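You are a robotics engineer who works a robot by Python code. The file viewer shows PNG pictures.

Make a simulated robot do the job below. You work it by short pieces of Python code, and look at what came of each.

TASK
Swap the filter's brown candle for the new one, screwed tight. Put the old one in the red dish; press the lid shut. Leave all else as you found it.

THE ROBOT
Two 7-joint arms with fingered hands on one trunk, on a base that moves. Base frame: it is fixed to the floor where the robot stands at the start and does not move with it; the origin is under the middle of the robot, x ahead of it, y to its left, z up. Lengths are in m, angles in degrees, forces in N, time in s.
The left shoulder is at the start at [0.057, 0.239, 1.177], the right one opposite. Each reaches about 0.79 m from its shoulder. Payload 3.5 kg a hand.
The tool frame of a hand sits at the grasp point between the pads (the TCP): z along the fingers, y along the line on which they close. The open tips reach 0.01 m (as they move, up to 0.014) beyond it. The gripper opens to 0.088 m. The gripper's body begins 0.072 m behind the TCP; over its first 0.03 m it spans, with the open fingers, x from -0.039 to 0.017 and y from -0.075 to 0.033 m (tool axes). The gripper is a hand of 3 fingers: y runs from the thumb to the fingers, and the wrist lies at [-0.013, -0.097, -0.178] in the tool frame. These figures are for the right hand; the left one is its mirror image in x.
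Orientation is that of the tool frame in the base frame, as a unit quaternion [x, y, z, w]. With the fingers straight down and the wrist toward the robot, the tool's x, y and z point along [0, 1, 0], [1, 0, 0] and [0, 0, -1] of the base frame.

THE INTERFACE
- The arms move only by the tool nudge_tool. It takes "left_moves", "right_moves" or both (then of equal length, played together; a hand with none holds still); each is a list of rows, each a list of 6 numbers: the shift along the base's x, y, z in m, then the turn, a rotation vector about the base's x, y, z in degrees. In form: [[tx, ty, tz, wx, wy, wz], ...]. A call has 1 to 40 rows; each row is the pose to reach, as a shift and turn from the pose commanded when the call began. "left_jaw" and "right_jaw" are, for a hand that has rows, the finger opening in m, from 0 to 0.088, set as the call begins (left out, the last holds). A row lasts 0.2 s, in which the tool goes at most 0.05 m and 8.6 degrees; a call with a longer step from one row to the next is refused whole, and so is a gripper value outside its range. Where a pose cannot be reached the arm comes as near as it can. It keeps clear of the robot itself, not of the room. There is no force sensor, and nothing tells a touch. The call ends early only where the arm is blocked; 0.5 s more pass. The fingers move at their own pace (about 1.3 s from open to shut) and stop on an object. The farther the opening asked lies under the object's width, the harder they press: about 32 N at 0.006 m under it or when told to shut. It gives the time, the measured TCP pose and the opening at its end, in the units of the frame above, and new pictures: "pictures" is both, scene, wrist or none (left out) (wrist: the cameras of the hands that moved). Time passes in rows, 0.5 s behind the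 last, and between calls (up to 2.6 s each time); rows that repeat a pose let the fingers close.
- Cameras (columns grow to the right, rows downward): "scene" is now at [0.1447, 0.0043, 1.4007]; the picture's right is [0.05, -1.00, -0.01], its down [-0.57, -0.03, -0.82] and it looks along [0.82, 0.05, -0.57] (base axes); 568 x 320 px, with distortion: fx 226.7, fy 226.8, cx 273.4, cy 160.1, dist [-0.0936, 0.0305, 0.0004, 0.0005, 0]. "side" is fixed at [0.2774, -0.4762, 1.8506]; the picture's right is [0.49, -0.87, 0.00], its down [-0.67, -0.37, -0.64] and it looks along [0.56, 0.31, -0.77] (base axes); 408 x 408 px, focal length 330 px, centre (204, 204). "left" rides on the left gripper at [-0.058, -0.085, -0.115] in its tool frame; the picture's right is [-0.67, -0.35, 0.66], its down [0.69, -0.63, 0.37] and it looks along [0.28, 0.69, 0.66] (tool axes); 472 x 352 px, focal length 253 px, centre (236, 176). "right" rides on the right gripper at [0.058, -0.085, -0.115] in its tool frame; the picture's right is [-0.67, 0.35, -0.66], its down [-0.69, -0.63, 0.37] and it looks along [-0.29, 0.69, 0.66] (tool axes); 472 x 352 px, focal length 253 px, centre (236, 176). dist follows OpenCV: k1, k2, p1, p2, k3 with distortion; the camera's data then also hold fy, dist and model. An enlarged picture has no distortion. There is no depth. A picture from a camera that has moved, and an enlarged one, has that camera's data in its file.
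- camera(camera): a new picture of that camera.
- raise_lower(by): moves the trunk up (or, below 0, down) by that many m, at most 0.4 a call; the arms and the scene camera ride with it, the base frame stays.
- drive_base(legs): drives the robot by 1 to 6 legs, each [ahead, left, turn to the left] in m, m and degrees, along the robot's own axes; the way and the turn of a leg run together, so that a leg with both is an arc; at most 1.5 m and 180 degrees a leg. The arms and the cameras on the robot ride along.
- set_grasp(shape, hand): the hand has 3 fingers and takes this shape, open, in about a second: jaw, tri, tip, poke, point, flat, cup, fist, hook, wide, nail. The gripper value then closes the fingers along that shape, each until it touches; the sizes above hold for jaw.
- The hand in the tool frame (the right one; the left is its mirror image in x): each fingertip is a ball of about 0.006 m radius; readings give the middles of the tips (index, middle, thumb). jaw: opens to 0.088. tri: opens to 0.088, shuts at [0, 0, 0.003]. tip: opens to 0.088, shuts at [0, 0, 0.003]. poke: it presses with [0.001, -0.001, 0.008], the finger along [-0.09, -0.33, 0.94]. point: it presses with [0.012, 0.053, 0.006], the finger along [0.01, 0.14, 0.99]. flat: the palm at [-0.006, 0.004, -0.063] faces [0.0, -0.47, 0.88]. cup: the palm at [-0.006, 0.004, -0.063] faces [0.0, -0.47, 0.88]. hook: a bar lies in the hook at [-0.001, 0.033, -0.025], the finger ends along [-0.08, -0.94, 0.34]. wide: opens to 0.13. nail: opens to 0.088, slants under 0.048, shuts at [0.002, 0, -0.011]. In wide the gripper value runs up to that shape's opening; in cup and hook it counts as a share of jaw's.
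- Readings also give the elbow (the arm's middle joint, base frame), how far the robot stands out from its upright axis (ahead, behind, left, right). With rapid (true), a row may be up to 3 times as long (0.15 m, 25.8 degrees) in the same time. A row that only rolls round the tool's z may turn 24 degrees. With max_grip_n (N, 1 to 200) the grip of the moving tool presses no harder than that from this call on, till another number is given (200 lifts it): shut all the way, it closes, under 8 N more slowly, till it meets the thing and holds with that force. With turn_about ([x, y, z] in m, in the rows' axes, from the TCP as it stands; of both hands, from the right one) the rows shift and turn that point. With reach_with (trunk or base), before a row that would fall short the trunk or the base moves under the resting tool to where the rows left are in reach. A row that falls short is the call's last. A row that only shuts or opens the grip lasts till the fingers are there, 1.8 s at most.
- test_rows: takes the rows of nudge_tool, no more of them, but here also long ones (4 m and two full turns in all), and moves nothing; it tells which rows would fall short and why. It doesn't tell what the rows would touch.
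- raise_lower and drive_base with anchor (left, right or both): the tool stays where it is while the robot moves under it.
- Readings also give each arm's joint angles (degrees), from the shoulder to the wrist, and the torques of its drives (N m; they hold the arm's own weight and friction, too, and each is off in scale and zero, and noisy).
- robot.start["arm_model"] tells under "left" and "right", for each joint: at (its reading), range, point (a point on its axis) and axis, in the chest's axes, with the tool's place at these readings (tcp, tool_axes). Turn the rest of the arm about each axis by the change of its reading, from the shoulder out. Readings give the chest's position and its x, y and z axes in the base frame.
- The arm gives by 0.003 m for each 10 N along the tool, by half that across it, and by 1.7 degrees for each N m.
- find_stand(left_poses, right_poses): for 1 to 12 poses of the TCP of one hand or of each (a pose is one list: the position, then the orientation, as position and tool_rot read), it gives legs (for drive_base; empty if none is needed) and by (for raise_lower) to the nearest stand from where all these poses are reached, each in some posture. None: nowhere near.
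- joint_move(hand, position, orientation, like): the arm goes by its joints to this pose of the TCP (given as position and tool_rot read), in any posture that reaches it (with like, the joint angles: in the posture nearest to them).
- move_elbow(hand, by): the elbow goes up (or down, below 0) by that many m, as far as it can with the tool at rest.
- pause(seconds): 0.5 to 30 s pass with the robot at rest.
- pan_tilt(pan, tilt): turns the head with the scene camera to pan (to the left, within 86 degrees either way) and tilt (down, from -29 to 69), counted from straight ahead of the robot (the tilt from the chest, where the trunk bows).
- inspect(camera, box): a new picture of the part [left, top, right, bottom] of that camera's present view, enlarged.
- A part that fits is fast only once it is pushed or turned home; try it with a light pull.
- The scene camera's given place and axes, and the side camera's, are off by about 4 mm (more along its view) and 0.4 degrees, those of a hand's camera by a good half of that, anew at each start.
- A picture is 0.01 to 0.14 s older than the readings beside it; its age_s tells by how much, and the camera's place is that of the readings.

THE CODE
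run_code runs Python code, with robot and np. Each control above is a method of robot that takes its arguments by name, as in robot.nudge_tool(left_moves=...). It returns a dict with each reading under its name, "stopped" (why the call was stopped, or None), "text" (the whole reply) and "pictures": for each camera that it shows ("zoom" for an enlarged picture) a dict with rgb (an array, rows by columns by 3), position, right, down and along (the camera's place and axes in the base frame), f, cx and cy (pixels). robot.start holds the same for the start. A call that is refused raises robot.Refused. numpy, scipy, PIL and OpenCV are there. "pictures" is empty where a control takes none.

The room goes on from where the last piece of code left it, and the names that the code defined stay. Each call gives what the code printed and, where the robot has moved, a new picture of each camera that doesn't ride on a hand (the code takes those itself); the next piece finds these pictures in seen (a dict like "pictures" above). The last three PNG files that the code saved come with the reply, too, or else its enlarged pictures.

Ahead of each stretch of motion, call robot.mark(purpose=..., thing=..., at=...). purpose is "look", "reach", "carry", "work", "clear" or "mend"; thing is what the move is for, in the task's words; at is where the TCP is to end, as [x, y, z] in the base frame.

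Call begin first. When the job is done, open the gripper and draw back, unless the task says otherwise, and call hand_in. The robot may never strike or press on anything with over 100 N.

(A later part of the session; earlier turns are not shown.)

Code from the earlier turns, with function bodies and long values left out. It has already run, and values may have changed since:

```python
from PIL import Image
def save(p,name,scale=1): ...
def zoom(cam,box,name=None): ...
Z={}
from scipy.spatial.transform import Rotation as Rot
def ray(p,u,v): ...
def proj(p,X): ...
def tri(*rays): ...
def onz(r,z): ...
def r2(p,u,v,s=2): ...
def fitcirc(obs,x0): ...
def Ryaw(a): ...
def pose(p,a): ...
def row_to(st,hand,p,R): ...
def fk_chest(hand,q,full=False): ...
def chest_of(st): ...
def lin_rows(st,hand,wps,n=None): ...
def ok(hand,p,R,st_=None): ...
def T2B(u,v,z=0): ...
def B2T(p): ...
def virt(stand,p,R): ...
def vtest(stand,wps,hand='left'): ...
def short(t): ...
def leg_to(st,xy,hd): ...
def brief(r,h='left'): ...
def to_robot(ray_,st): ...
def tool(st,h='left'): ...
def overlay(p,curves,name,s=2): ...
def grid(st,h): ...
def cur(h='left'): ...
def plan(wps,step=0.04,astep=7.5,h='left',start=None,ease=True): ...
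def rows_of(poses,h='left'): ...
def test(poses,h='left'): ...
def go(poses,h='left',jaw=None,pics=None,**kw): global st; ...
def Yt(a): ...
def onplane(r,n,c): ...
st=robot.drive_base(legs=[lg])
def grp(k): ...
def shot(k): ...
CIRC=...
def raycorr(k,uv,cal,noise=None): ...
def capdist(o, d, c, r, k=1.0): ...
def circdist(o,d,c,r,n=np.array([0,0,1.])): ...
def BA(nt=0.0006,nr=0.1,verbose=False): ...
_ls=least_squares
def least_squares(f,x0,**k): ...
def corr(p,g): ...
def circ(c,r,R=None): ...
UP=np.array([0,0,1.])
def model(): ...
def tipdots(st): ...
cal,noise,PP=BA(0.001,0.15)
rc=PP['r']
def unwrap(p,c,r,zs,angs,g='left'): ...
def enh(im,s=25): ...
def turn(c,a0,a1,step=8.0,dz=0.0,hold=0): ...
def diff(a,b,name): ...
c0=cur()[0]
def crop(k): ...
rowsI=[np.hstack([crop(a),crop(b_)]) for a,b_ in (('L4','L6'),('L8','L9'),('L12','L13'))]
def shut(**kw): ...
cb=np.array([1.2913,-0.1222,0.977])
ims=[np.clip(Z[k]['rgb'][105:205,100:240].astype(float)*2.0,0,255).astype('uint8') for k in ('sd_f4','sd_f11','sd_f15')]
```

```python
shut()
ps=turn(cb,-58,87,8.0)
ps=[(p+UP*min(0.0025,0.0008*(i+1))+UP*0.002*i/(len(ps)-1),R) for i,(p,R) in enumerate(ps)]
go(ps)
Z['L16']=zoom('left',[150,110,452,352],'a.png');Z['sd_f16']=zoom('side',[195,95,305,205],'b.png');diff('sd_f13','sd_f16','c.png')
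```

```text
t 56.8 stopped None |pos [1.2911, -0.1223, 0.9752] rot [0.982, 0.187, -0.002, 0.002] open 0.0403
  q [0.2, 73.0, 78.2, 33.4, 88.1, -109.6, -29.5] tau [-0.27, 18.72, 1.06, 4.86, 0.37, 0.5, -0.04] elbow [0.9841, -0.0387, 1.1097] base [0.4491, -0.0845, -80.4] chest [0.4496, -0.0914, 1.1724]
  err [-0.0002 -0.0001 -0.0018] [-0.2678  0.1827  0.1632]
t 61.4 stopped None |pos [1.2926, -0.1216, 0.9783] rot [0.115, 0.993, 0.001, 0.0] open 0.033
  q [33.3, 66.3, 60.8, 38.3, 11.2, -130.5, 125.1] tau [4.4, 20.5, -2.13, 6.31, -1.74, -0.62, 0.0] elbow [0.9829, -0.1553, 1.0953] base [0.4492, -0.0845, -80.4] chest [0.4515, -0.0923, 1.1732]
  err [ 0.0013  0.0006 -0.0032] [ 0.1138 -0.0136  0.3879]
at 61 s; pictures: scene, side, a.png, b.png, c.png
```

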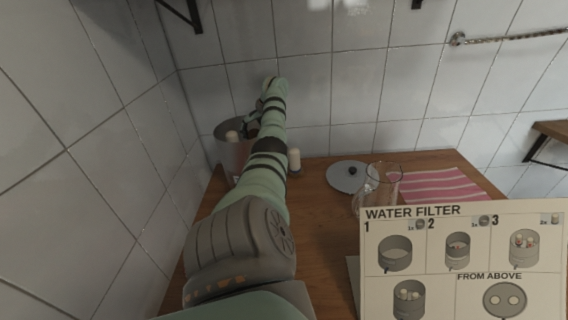

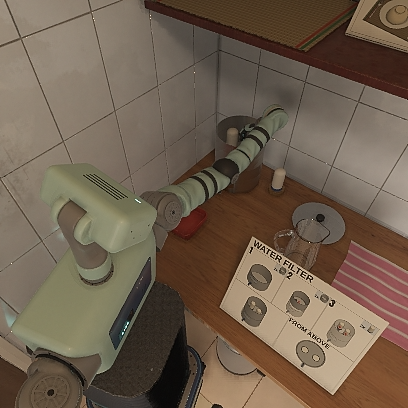

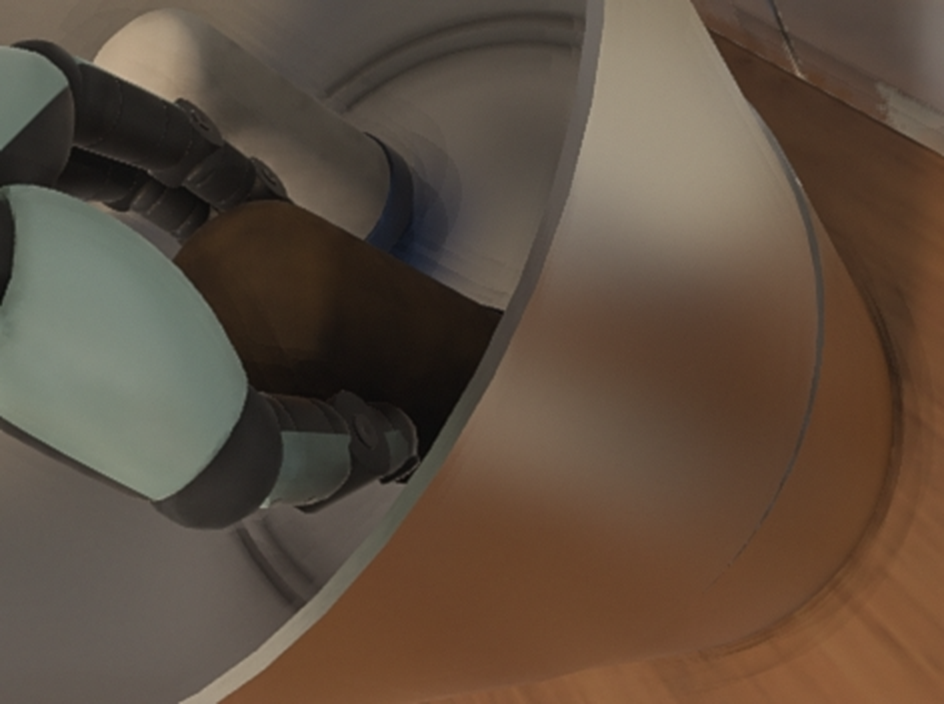

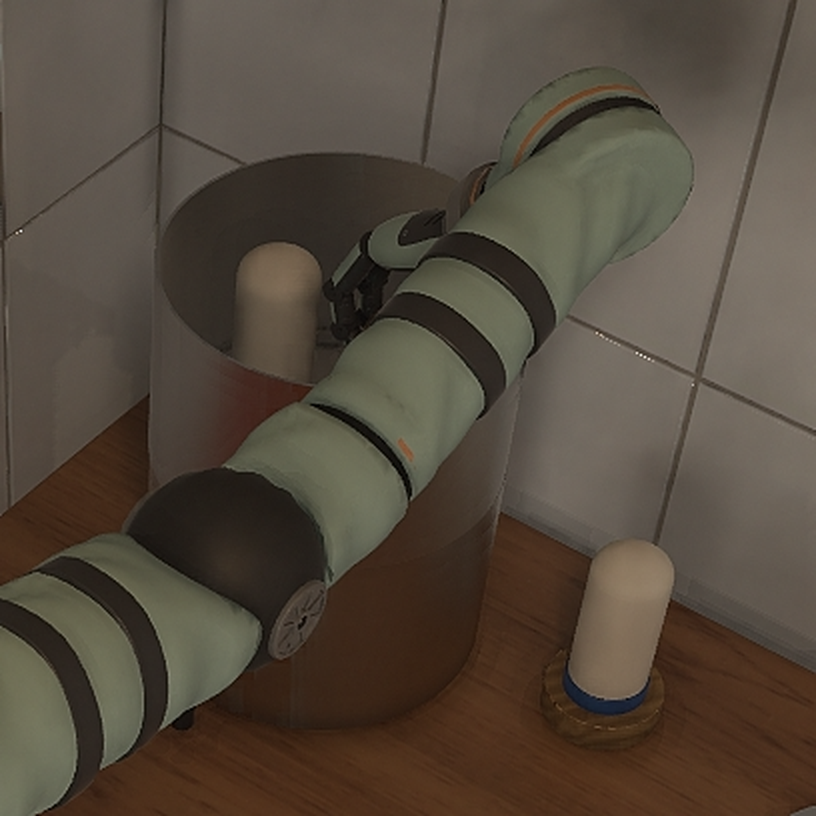

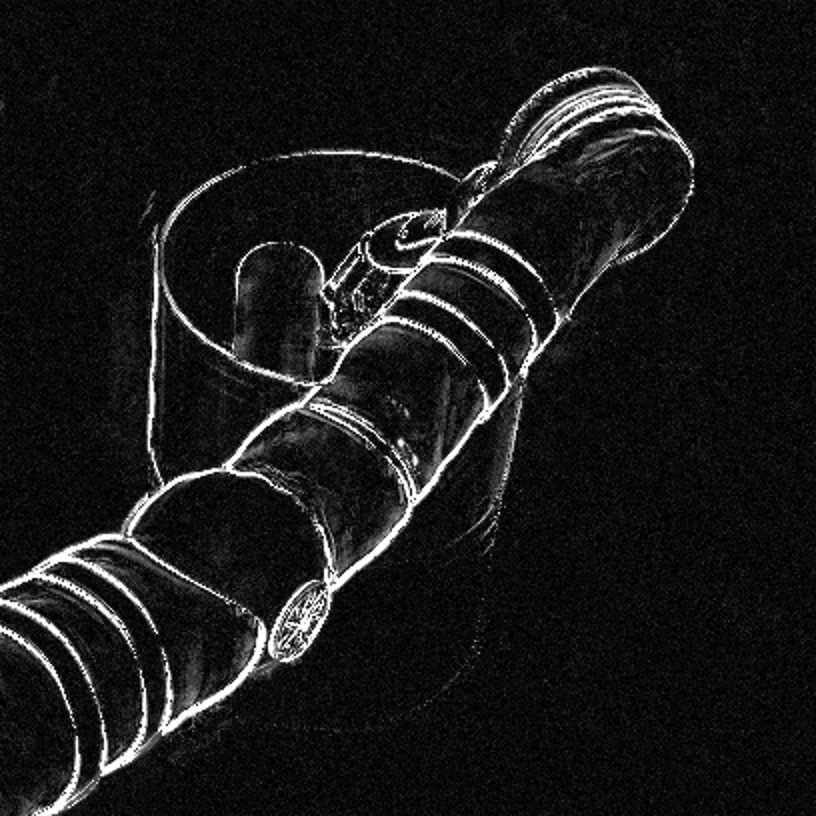

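```python
cb=np.array([1.2913,-0.1222,0.978])
go([(cb+UP*0.001,Yt(87))])
go([cur()],jaw=0.061)
ps=turn(cb+UP*0.001,87,-58,8.4,dz=-0.002);go(ps)
Z['L19']=zoom('left',[150,110,452,352]);Z['sd_f19']=zoom('side',[195,95,305,205]);stL19=st
Z['sd_t19']=zoom('side',[215,115,270,170],'c.png')
ims=[np.clip(Z[k]['rgb'][105:205,100:240].astype(float)*2.0,0,255).astype('uint8') for k in ('sd_f4','sd_f15','sd_f19')]
Image.fromarray(np.hstack(ims)).resize((1680,400),Image.LANCZOS).save('b.png')
ims=[np.clip(Z[k]['rgb'][80:352,60:340].astype(float)*2.2,0,255).astype('uint8') for k in ('L7','L15','L19')]
Image.fromarray(np.hstack(ims)).resize((1680,544),Image.LANCZOS).save('a.png')
```

```text
t 61.7 stopped None |pos [1.2924, -0.1216, 0.9779] rot [0.115, 0.993, 0.002, 0.002] open 0.033
  q [33.0, 66.0, 61.0, 38.8, 11.1, -130.6, 125.1] tau [3.22, 16.63, -1.18, 4.47, -1.04, -0.79, -0.12] elbow [0.979, -0.1543, 1.0925] base [0.4492, -0.0845, -80.4] chest [0.4513, -0.0923, 1.1733]
  err [ 0.0011  0.0006 -0.0011] [ 0.2005 -0.2548  0.3879]
t 63.2 stopped None |pos [1.2909, -0.1217, 0.9776] rot [0.117, 0.993, 0.003, 0.0] open 0.0624
  q [33.0, 66.0, 60.9, 38.5, 11.2, -130.5, 124.9] tau [3.9, 15.98, -1.12, 4.45, -0.29, 0.01, 0.04] elbow [0.9816, -0.1547, 1.0965] base [0.4491, -0.0845, -80.4] chest [0.449, -0.0919, 1.1735]
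  err [-0.0004  0.0005 -0.0014] [ 0.3414 -0.0407  0.1602]
t 67.3 stopped None |pos [1.2917, -0.1232, 0.9759] rot [0.983, 0.185, -0.001, 0.002] open 0.0623
  q [-0.9, 73.0, 76.4, 33.5, 90.2, -108.5, -29.6] tau [-0.08, 17.96, 0.66, 4.59, 0.5, 0.29, 0.05] elbow [0.9826, -0.0353, 1.1099] base [0.4492, -0.0845, -80.4] chest [0.4499, -0.0906, 1.1723]
  err [ 0.0004 -0.001  -0.0011] [-0.2464  0.07   -0.0833]
at 67 s; pictures: scene, side, c.png, b.png, a.png
```

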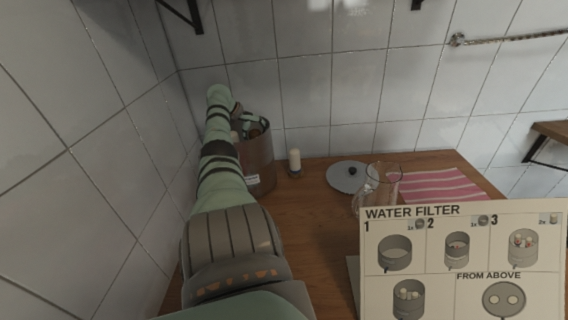

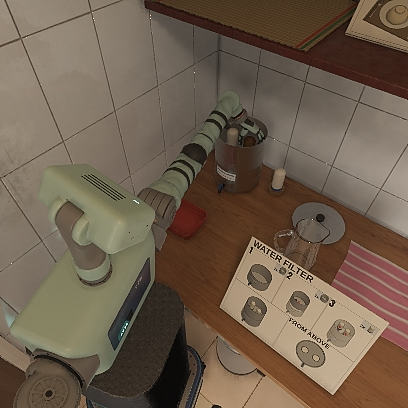

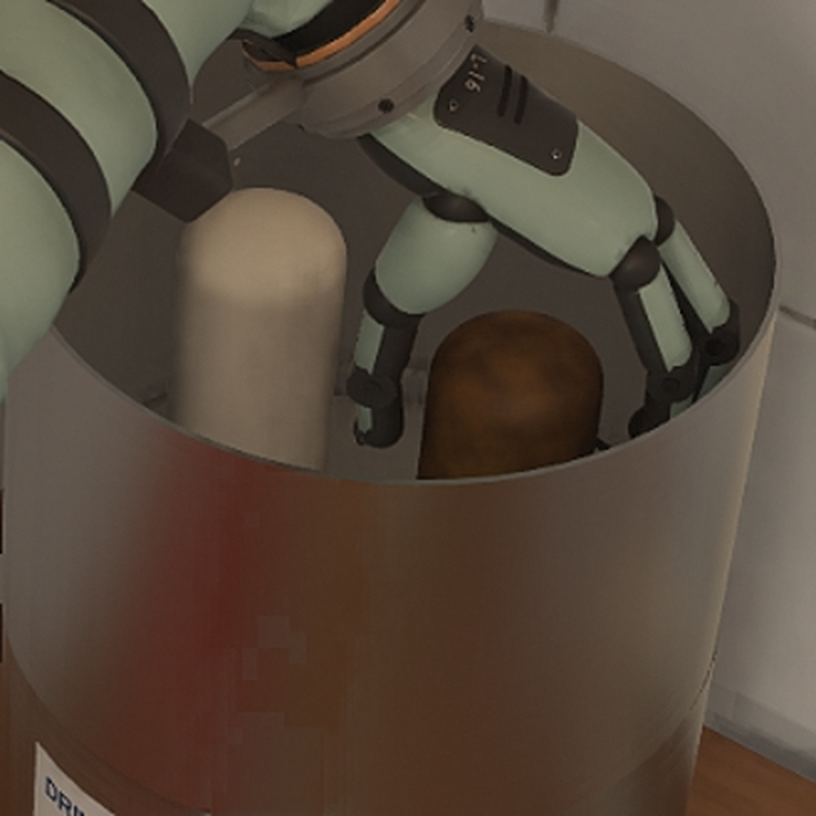

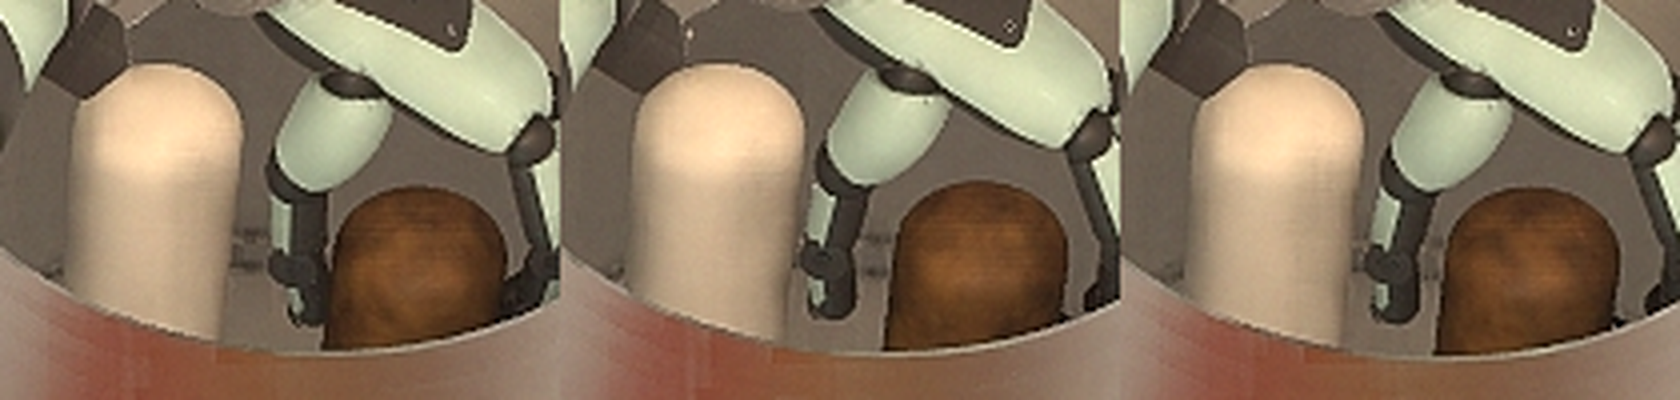

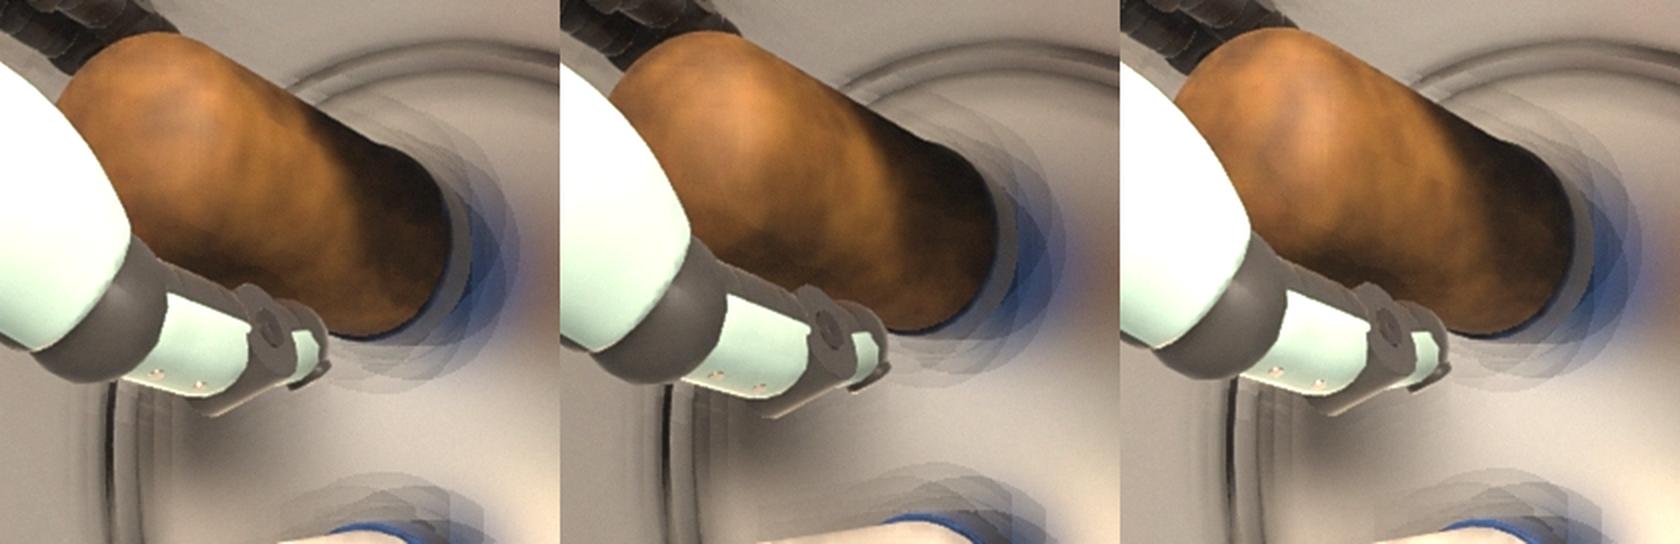

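```python
def jac(q,st_,h='left'):
    cp,cR=chest_of(st_);p,Rt,pts,axs=fk_chest(h,q,True)
    p=cR@p;pts=pts@cR.T;axs=axs@cR.T
    return np.vstack([np.cross(axs,p-pts).T,axs.T])
SIG=np.array([.5,.6,.35,.4,.08,.08,.04])
def wrench(q,tau,tau0,st_=None):
    J=jac(q,st_ or st);A_=J.T/SIG[:,None]
    pri=np.diag([1/20,1/20,1/20,1/0.5,1/0.5,1/0.6])
    w=np.linalg.lstsq(np.vstack([A_,pri]),np.r_[(np.array(tau)-tau0)/SIG,np.zeros(6)],rcond=None)[0]
    return w
free87=np.mean([[4.42,15.96,-1.27,4.75,-0.28,0.0,0.04],[4.05,15.59,-1.41,4.7,-0.37,-0.03,0.05],[4.26,16.47,-1.27,4.55,-0.34,0.02,0.04],[3.9,15.98,-1.12,4.45,-0.29,0.01,0.04]],0)
q87=[34.2,66,62.2,38,8,-129.3,123.7]
for n_,t in [('end1',[3.91,15.25,-1.38,3.59,-0.51,-0.48,-0.09]),('end2',[5.18,16.74,-2.22,4.94,-0.4,-0.16,-0.05]),('pull2',[6.01,22.07,-3.36,7.94,-1.58,-0.25,0.12]),('down2',[4.0,16.94,-1.6,5.31,-1.04,-0.41,0.0]),('end3',[3.65,18.51,-1.76,5.38,-1.12,-0.02,0.08]),('pull3',[4.6,21.2,-2.8,6.99,-1.43,-0.19,0.03]),('down3',[4.03,17.08,-1.59,4.22,-0.8,-0.37,-0.03]),('end4',[4.4,20.5,-2.13,6.31,-1.74,-0.62,0.0]),('down4',[3.22,16.63,-1.18,4.47,-1.04,-0.79,-0.12])]:
    print(n_,np.round(wrench(q87,t,free87),2))
free58=np.mean([[0.33,18.05,1.09,4.62,0.56,0.26,-0.01],[-0.2,17.52,0.7,5.08,0.48,0.27,0.07],[0.54,18.51,0.94,4.25,0.48,0.27,-0.01],[0.39,18.24,0.88,4.56,0.56,0.3,-0.01],[-0.08,17.96,0.66,4.59,0.5,0.29,0.05]],0)
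for t in ([-0.18,18.08,1.38,4.99,0.61,0.37,0.01],[-0.25,18.3,1.0,5.27,0.14,0.12,0.06],[-0.27,18.72,1.06,4.86,0.37,0.5,-0.04]): print('grip',np.round(wrench(st['left_joint angles'],t,free58),2))
```

```text
end1 [-1.6   0.24 -1.15  0.27  0.13  0.05]
end2 [-0.64 -3.01  2.71  0.4   0.09  0.03]
pull2 [ 2.29 -2.8  11.72  0.69  0.03  0.05]
down2 [-0.56  0.99  2.1   0.35 -0.11 -0.07]
end3 [ 3.87  2.17  2.32  0.22  0.08 -0.04]
pull3 [ 3.39  0.19  8.21  0.39  0.1  -0.09]
down3 [0.74 0.89 0.98 0.25 0.22 0.07]
end4 [ 1.81  2.01  7.05  0.43  0.14 -0.02]
down4 [-2.14  3.08  0.8   0.13  0.03 -0.09]
grip [-0.58  1.54  0.81 -0.29 -0.15  0.03]
grip [-0.9   1.33  1.35  0.23 -0.11  0.19]
grip [ 2.12  1.29  0.56 -0.08 -0.02  0.01]
at 67 s; pictures: none, as the robot has not moved
```

```python
shut(max_grip_n=12)
Z['L20']=zoom('left',[150,110,452,352]);Z['sd_f20']=zoom('side',[195,95,305,205])
print(np.round(wrench(st['left_joint angles'],st['left_joint torques'],free58),2))
c0=cur()[0]
go([(c0+UP*d,Yt(-58)) for d in (0.0015,0.003,0.0045,0.006)])
print(np.round(wrench(st['left_joint angles'],st['left_joint torques'],free58),2))
Z['L21']=zoom('left',[150,110,452,352],'a.png');Z['sd_f21']=zoom('side',[195,95,305,205],'b.png');diff('sd_f20','sd_f21','c.png')
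```

```text
t 68.8 stopped None |pos [1.2907, -0.1222, 0.9755] rot [0.983, 0.186, 0.0, 0.001] open 0.0397
  q [-1.2, 72.7, 76.5, 34.3, 90.3, -108.7, -29.1] tau [0.37, 18.55, 1.36, 3.88, 0.51, 0.36, 0.03] elbow [0.9807, -0.0366, 1.1075] base [0.4492, -0.0845, -80.4] chest [0.4497, -0.0902, 1.1723]
  err [-0.0006  0.     -0.0015] [-0.1125 -0.0213  0.0293]
[ 1.68  1.54  0.05 -0.29  0.21 -0.13]
t 69.9 stopped None |pos [1.2946, -0.1217, 0.9781] rot [0.982, 0.188, -0.001, 0.001] open 0.0391
  q [-1.3, 73.2, 76.8, 33.9, 90.5, -109.0, -28.9] tau [0.7, 22.63, 3.6, 6.63, 1.47, 0.63, 0.03] elbow [0.9842, -0.0355, 1.1066] base [0.4492, -0.0845, -80.4] chest [0.4516, -0.0911, 1.1735]
  err [ 0.0033  0.0005 -0.0049] [-0.1339  0.0913  0.2758]
[-2.79  4.76  9.72 -0.82 -0.12 -0.18]
at 70 s; pictures: scene, side, a.png, b.png, c.png
```

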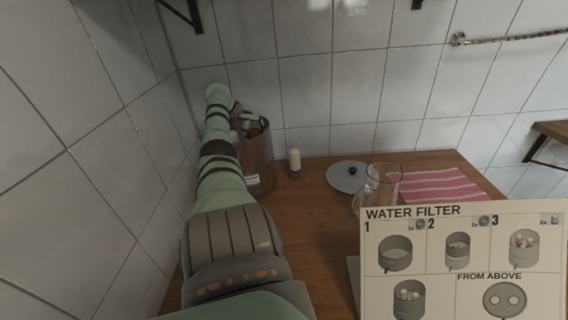

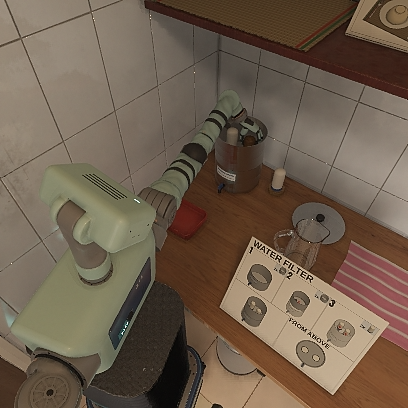

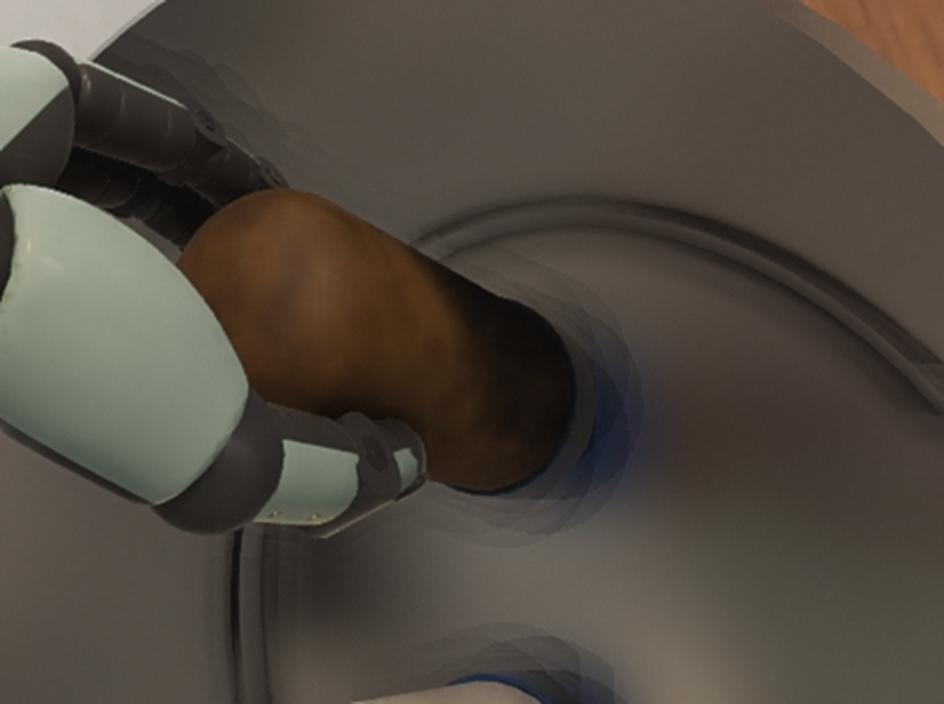

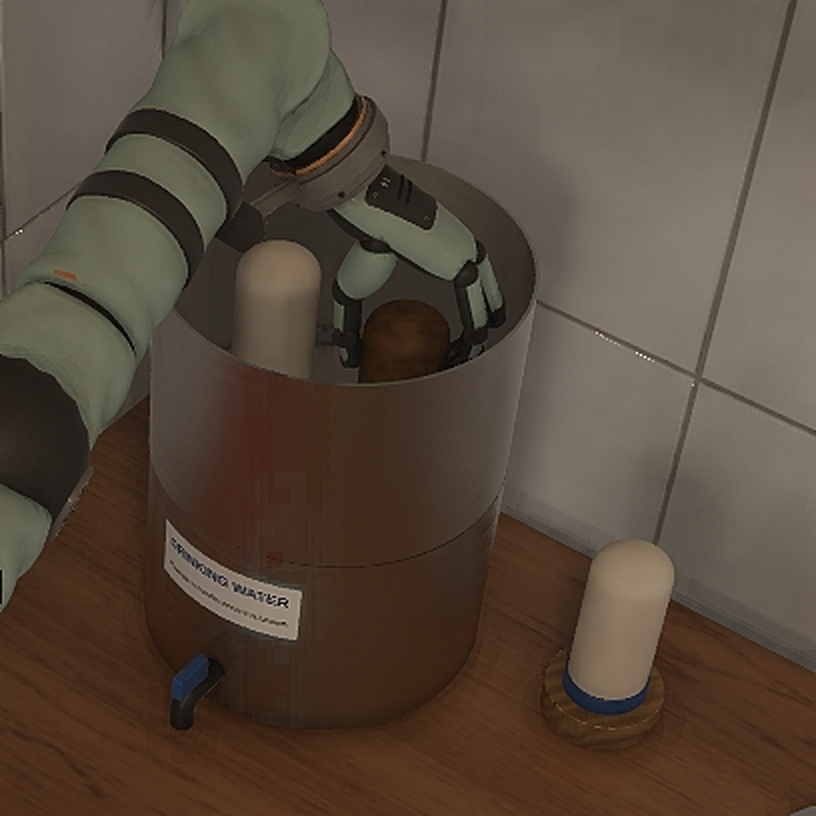

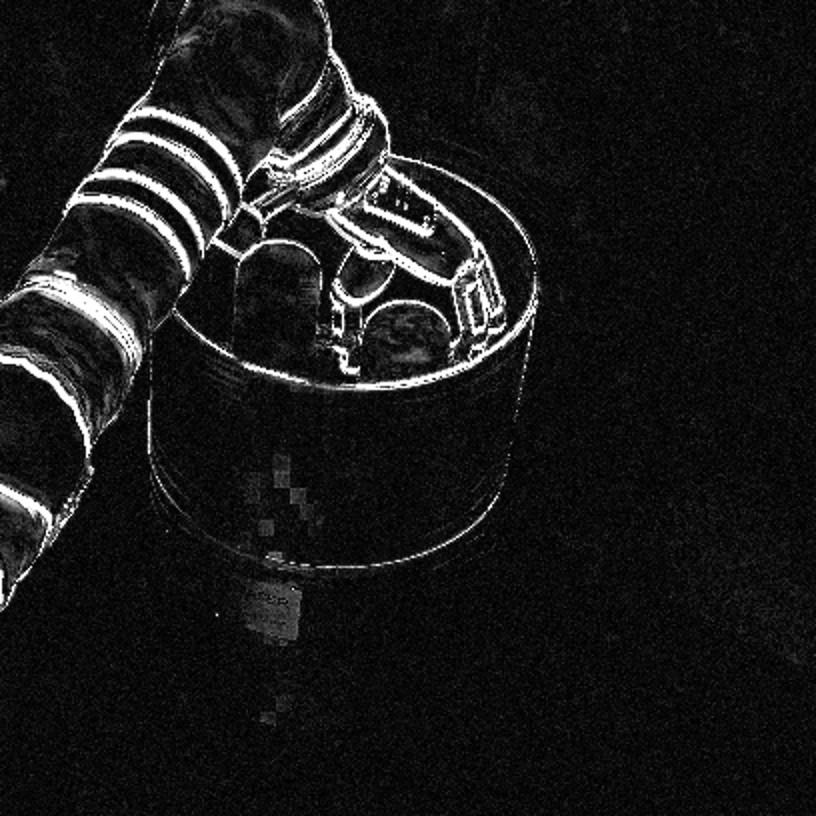

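```python
c1=c0+UP*0.003
go([(c1,Yt(-58))]*2,jaw=0.0,max_grip_n=200)
go(turn(c1,-58,87,8.0,dz=0.002))
print(np.round(wrench(st['left_joint angles'],st['left_joint torques'],free87),2))
Z['L22']=zoom('left',[150,110,452,352],'a.png');Z['sd_f22']=zoom('side',[195,95,305,205],'b.png');diff('sd_f16','sd_f22','c.png')
```

```text
t 70.7 stopped None |pos [1.2928, -0.1213, 0.9768] rot [0.982, 0.188, -0.001, 0.0] open 0.0306
  q [-1.0, 73.2, 76.4, 33.6, 90.1, -108.6, -29.3] tau [1.13, 20.94, 2.34, 5.87, 1.6, 0.5, 0.05] elbow [0.9806, -0.0355, 1.1094] base [0.4492, -0.0845, -80.4] chest [0.4508, -0.0902, 1.1739]
  err [ 0.0015  0.0009 -0.0032] [-0.0213  0.1126  0.2758]
t 75.0 stopped None |pos [1.2938, -0.122, 0.9784] rot [0.119, 0.993, 0.002, 0.003] open 0.0283
  q [31.2, 67.1, 57.7, 38.5, 17.1, -131.7, 127.1] tau [4.66, 21.12, -0.83, 6.61, -1.51, -0.11, 0.08] elbow [0.9828, -0.1469, 1.0938] base [0.4492, -0.0845, -80.4] chest [0.45, -0.0925, 1.1718]
  err [ 0.0025  0.0002 -0.0036] [ 0.1868 -0.3685 -0.0673]
[ 5.13  3.94  6.84 -0.19  0.22 -0.1 ]
at 75 s; pictures: scene, side, a.png, b.png, c.png
```

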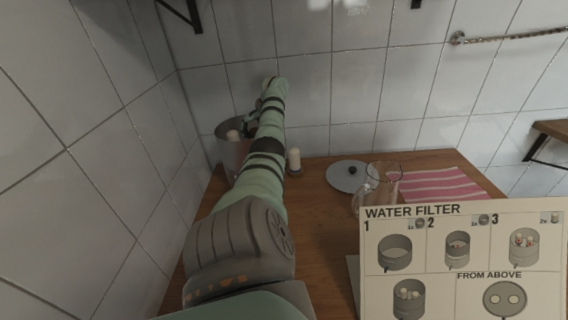

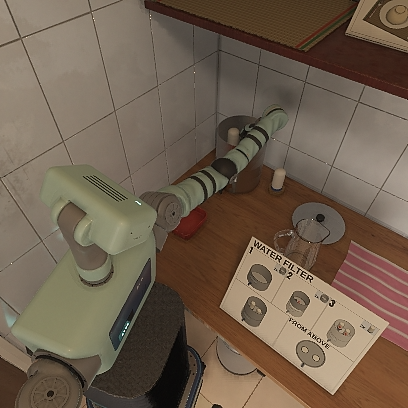

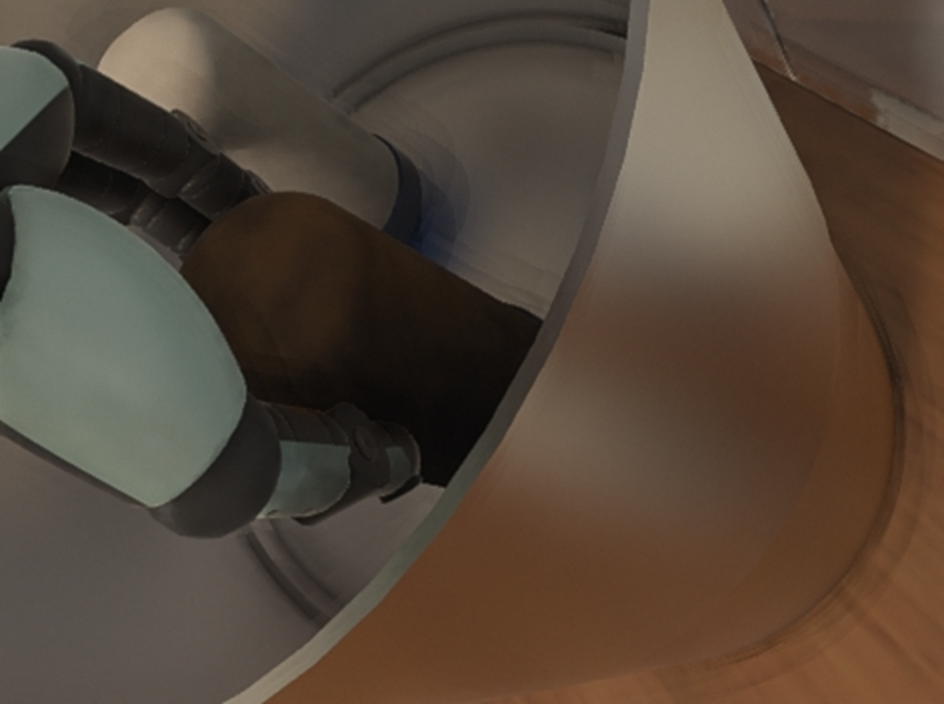

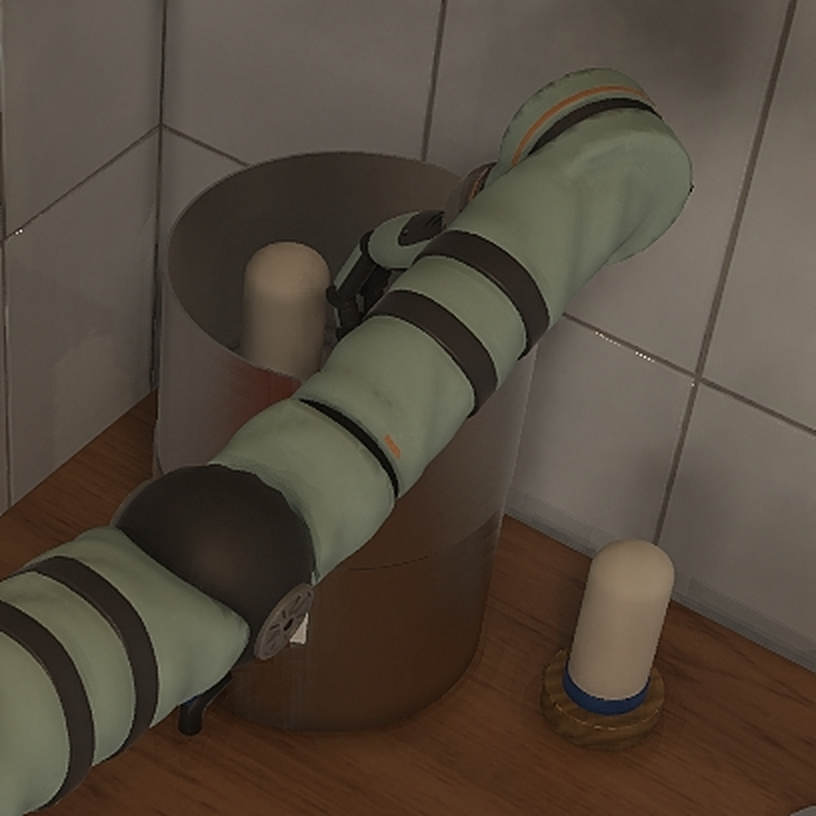

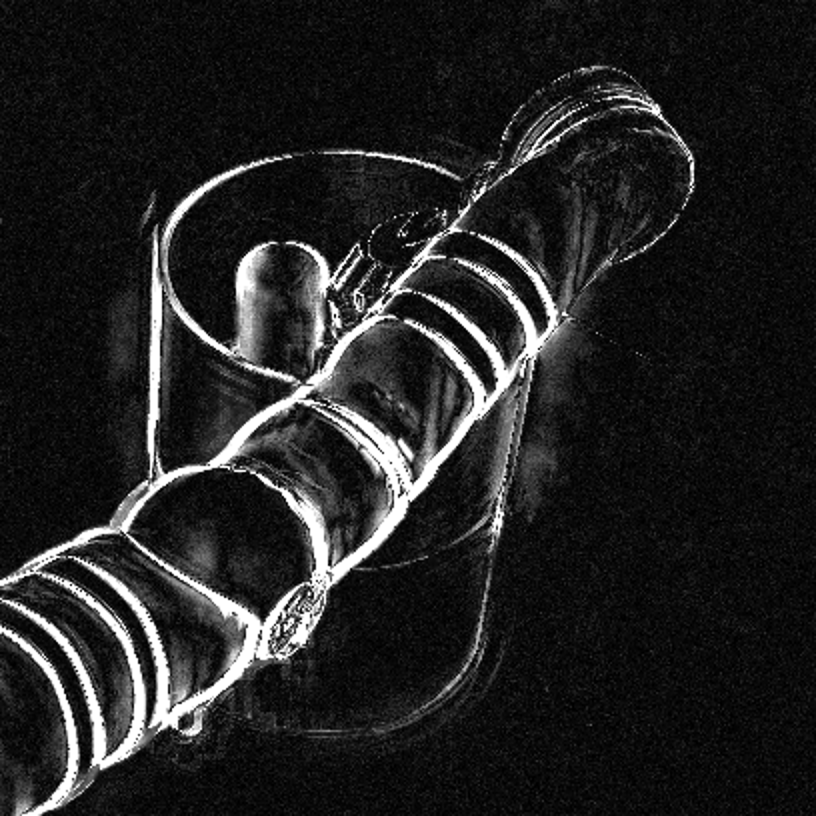

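```python
cb=np.array([1.2913,-0.1230,0.977])
go([(cb+UP*0.002,Yt(87)),(cb,Yt(87))])
go([cur()],jaw=0.061)
Z['L23']=zoom('left',[150,110,452,352],'a.png');Z['sd_f23']=zoom('side',[195,95,305,205],'b.png');Z['sc_f23']=zoom('scene',[205,100,280,160],'c.png')
```

```text
t 75.8 stopped None |pos [1.2928, -0.122, 0.9778] rot [0.117, 0.993, 0.003, 0.002] open 0.0284
  q [31.3, 67.1, 57.5, 38.0, 16.8, -131.5, 127.2] tau [3.59, 15.2, -0.29, 3.03, -0.39, -0.34, -0.1] elbow [0.9828, -0.1469, 1.0938] base [0.4492, -0.0845, -80.4] chest [0.449, -0.0942, 1.1714]
  err [0.0015 0.001  0.0008] [ 0.3143 -0.2683  0.1602]
t 77.1 stopped None |pos [1.2919, -0.1223, 0.9766] rot [0.119, 0.993, 0.003, -0.002] open 0.0638
  q [31.3, 67.0, 57.6, 37.9, 16.9, -131.6, 127.1] tau [4.14, 16.52, -0.64, 4.36, -0.36, 0.0, 0.05] elbow [0.9777, -0.1493, 1.0915] base [0.4491, -0.0845, -80.4] chest [0.4486, -0.0937, 1.1714]
  err [ 0.0006  0.0007 -0.0004] [ 0.3685  0.1868 -0.0673]
at 77 s; pictures: scene, side, a.png, b.png, c.png
```

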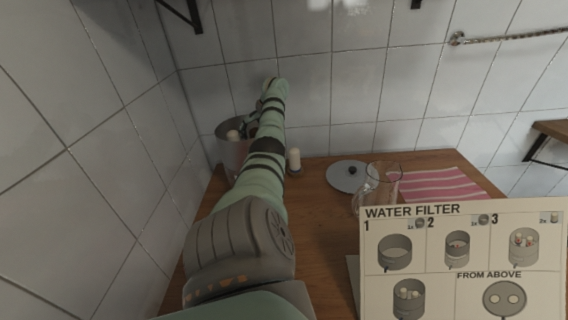

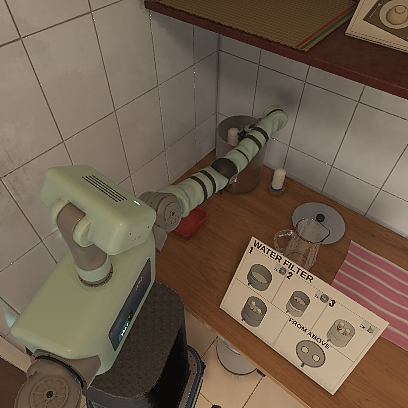

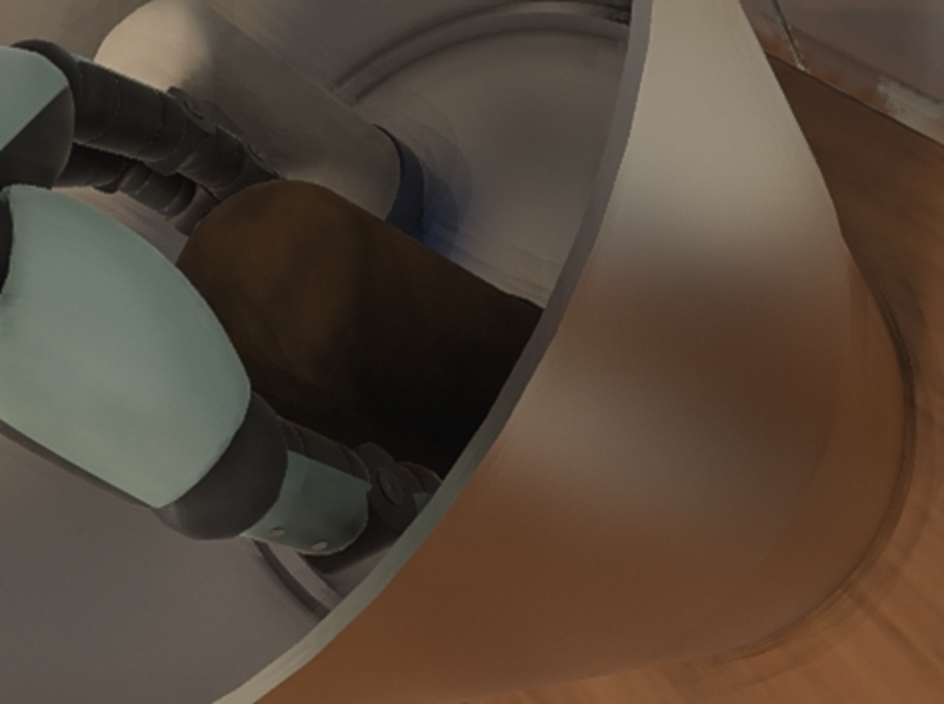

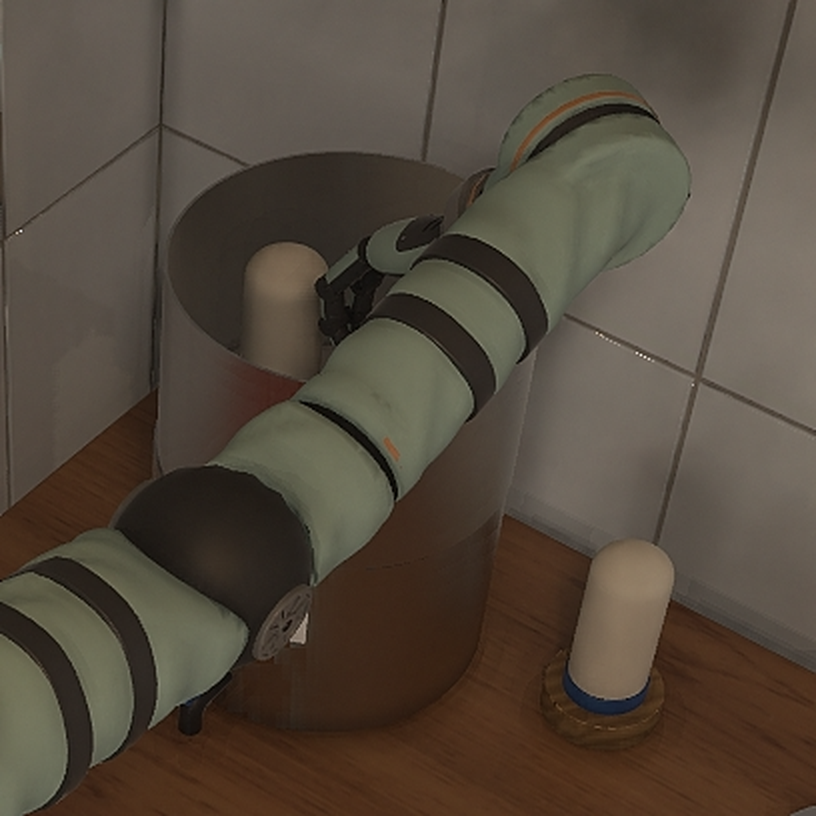

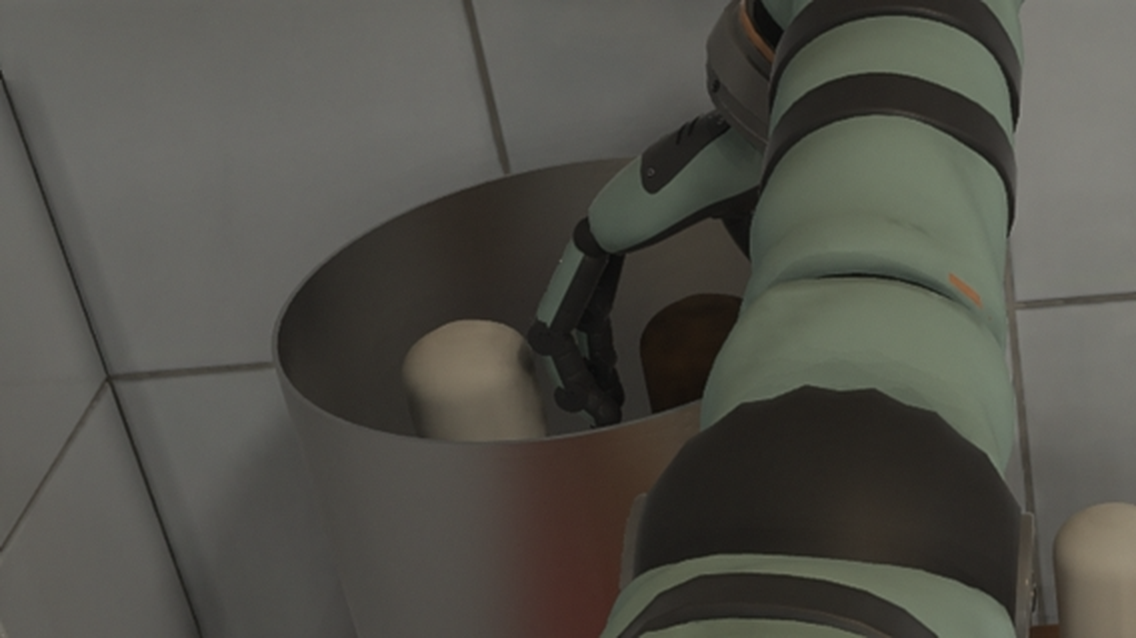

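```python
def rc_(k,q): return raycorr(k,q,cal)
def fit_rim(obs,r=0.1036,tilt=True,c0=None):
    def res(x):
        n=np.array([x[3],x[4],1.]);n/=np.linalg.norm(n);out=[]
        for k,qs in obs.items():
            for q in qs:
                o,d=rc_(k,q);out.append(circdist(o,d,x[:3],r,n)/0.001)
        out+=[x[3]/(0.1 if tilt else 1e-5),x[4]/(0.1 if tilt else 1e-5)]
        return out
    s=_ls(res,np.r_[PP['rim'][:3] if c0 is None else c0,0,0],x_scale='jac')
    return s.x[:3],np.degrees(s.x[3:]),np.round(s.fun,1)
o23={'sd_f23':[(168,258),(190,203),(250,166),(330,152),(400,158),(455,175),(180,305),(220,346),(290,376)],
'sc_f23':[(272,345),(300,284),(380,220),(500,176),(620,158),(310,406),(400,436),(480,443),(600,429),(690,404)],
'L23':[(650,5),(640,100),(610,215),(560,320),(500,435),(420,540),(330,635),(245,700)]}
print(fit_rim(o23));print(fit_rim(o23,tilt=False));print(PP['rim'])
print(fit_rim(CIRC['rim']))
def cyl(c,r,z0,z1,p):
    v=np.array(c[:2])-np.array(p['position'])[:2];a=np.arctan2(v[1],v[0]);b_=np.arccos(r/np.linalg.norm(v))
    return [(np.array([[c[0]-r*np.cos(a+s*b_),c[1]-r*np.sin(a+s*b_),z] for z in (z0,z1)]),(0,255,255)) for s in (1,-1)]
for k,g,nm in (('sd_f23','side','a.png'),('sc_f23','scene','b.png')):
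    q=corr(Z[k],g);c=PP['rim']
    overlay(q,model()+cyl(c,c[3],0.757,1.022,q)+[(circ([c[0],c[1],0.757],c[3]),(0,255,255))],nm)
Z['sd_s23']=zoom('side',[208,135,268,200],'c.png')
```

```text
(array([ 1.3001, -0.0839,  1.0204]), array([ 0.0722, -1.6276]), array([ 0.8,  0.9,  0. , -0.4, -0.3, -0.1,  1.7,  1. , -1.3,  1.3, -0.4,
        0.8,  0.9,  1. ,  2. ,  0.7,  0.3, -1.2, -2. ,  0.7,  1.1,  1.2,
        0.6,  0.8,  0.6,  0.8,  1. ,  0. , -0.3]))
(array([ 1.3007, -0.0844,  1.0208]), array([-0., -0.]), array([ 1.4,  2.6,  1.7,  0.4, -0.5, -1.2,  1.6,  1.1, -0.6,  2.3,  1.5,
        2.1,  1. , -0.2,  1.4,  0.1,  0.2, -0.5, -0.7,  1.1,  1.6,  1.9,
        1.5,  1.8,  1.5,  1.5,  1.5, -0. , -0. ]))
[ 1.2977 -0.0788  1.0221  0.1036]
(array([ 1.2976, -0.0789,  1.0222]), array([ 0.0238, -0.0655]), array([ 1.8, -0.6,  0.4,  0.5, -0.5, -1.5, -1.2, -0.7, -0.4, -0.1,  1.3,
        1.2,  0.1,  1.8,  1.6,  0.3, -0.6, -2.4, -1.1,  0.8,  0.1, -0.3,
       -0.2, -1.3, -1.2,  0.4,  0.6,  0.9,  1. ,  1.6,  2. ,  1.7,  1.4,
        1.5,  1.7, -0.9, -0.6, -0.3, -0.1, -0.2,  1.5,  0.4, -1.3,  0.6,
       -0.6, -0.2, -0.4, -0.5,  1.2,  0.2,  0.6,  0.4, -1. , -1.3,  0.2,
       -2.4, -1.6,  0.9,  0.7,  0.4,  0.2, -0.3, -1. , -1. , -1.6, -1.6,
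       -1.7, -1.7,  0.8,  0.8,  0. , -0. ]))
at 77 s; pictures: a.png, b.png, c.png
```

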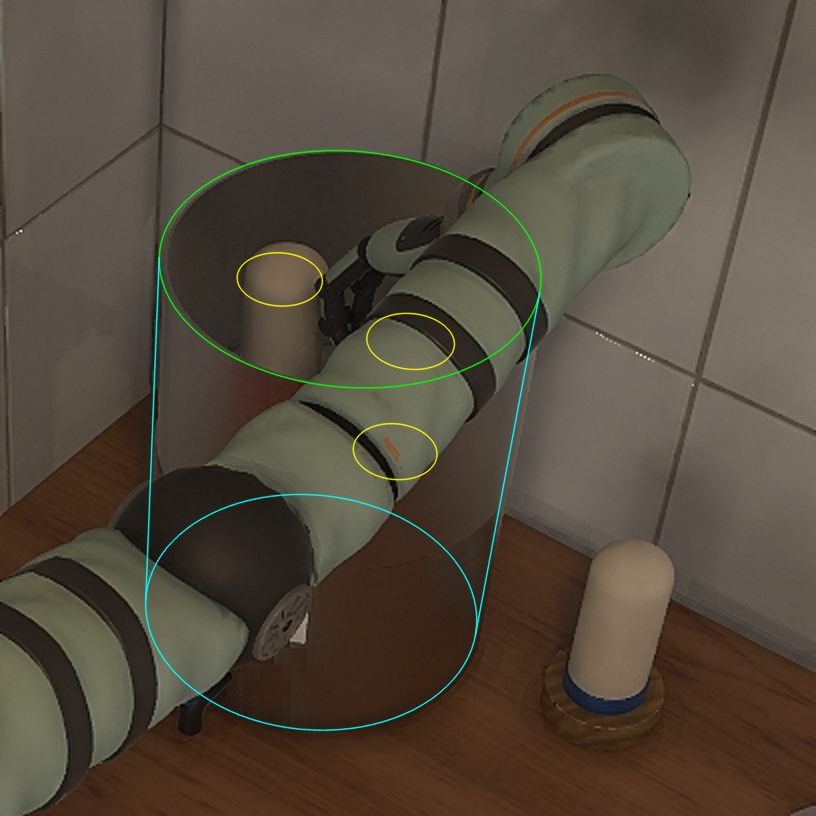

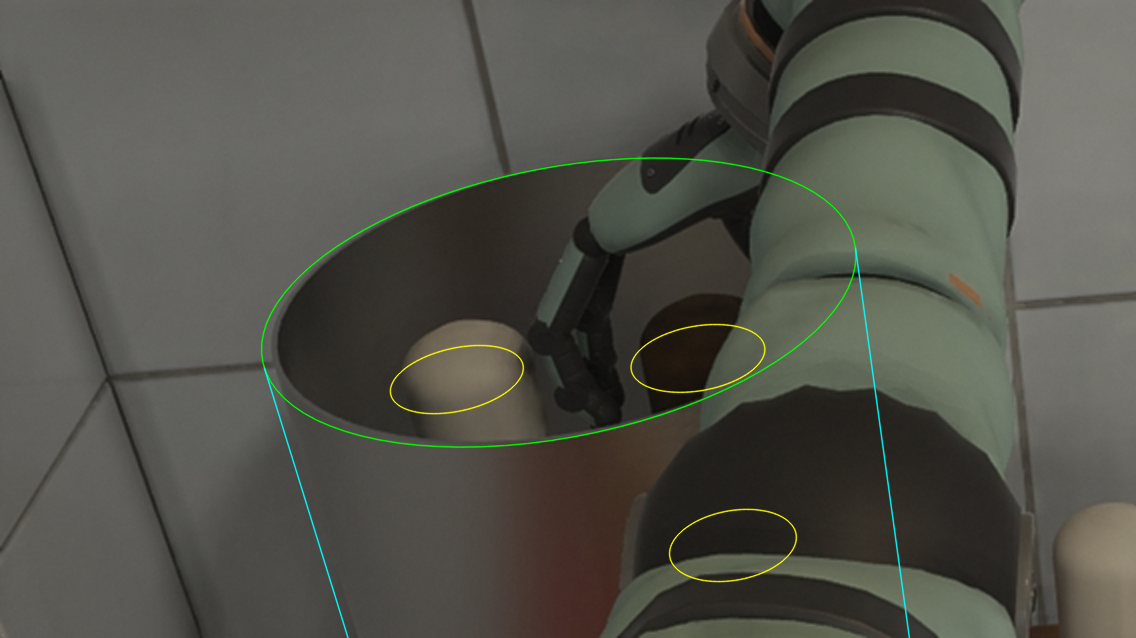

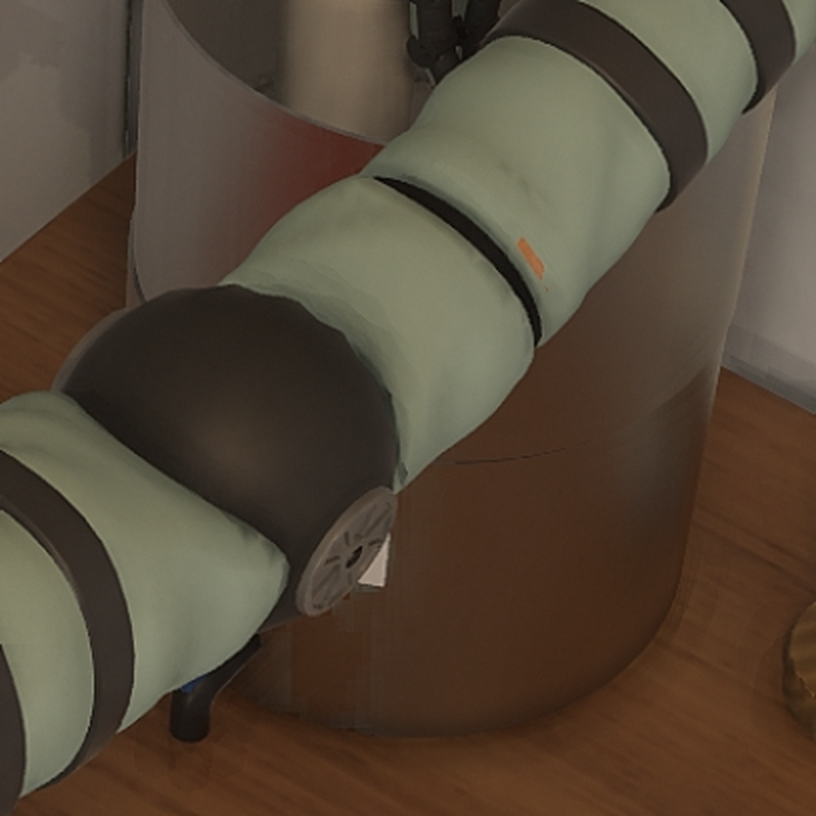

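```python
def fit_cap(obs,z=None,c0=None,tilt=False):
    c0=np.array(PP['brown'] if c0 is None else c0)
    def res(x):
        out=[];R=Rot.from_rotvec([x[3],x[4],0])
        for k,qs in obs.items():
            for q in qs:
                o,d=rc_(k,q);out.append(capdist(R.inv().apply(o-x[:3]),R.inv().apply(d),np.zeros(3),PP['r'],PP['k'])/0.0005)
        out+=[(x[2]-(z or c0[2]))/(0.001 if z else 0.05),x[3]/(0.1 if tilt else 1e-5),x[4]/(0.1 if tilt else 1e-5)]
        return out
    s=_ls(res,np.r_[c0,0,0],x_scale='jac');return s.x[:3],np.degrees(s.x[3:]),np.round(s.fun,1)
print(fit_cap({'L23':[(183,252),(225,198),(280,180),(330,191),(400,231),(480,281)],'sc_f23':[(640,342),(655,313),(690,296),(720,293),(650,405)]}))
c,_,_=fit_cap({'L23':[(183,252),(225,198),(280,180),(330,191),(400,231),(480,281)],'sc_f23':[(640,342),(655,313),(690,296),(720,293),(650,405)]},z=0.991);print(c)
```

```text
(array([ 1.2916, -0.1262,  0.9921]), array([-0.,  0.]), array([-4.3, -1.3, -0.8, -0.5, -0.1, -1.2,  2. ,  3.2,  0.9,  0.9,  0.6,
        0. , -0. ,  0. ]))
[ 1.2917 -0.1261  0.992 ]
at 77 s; pictures: none, as the robot has not moved
```

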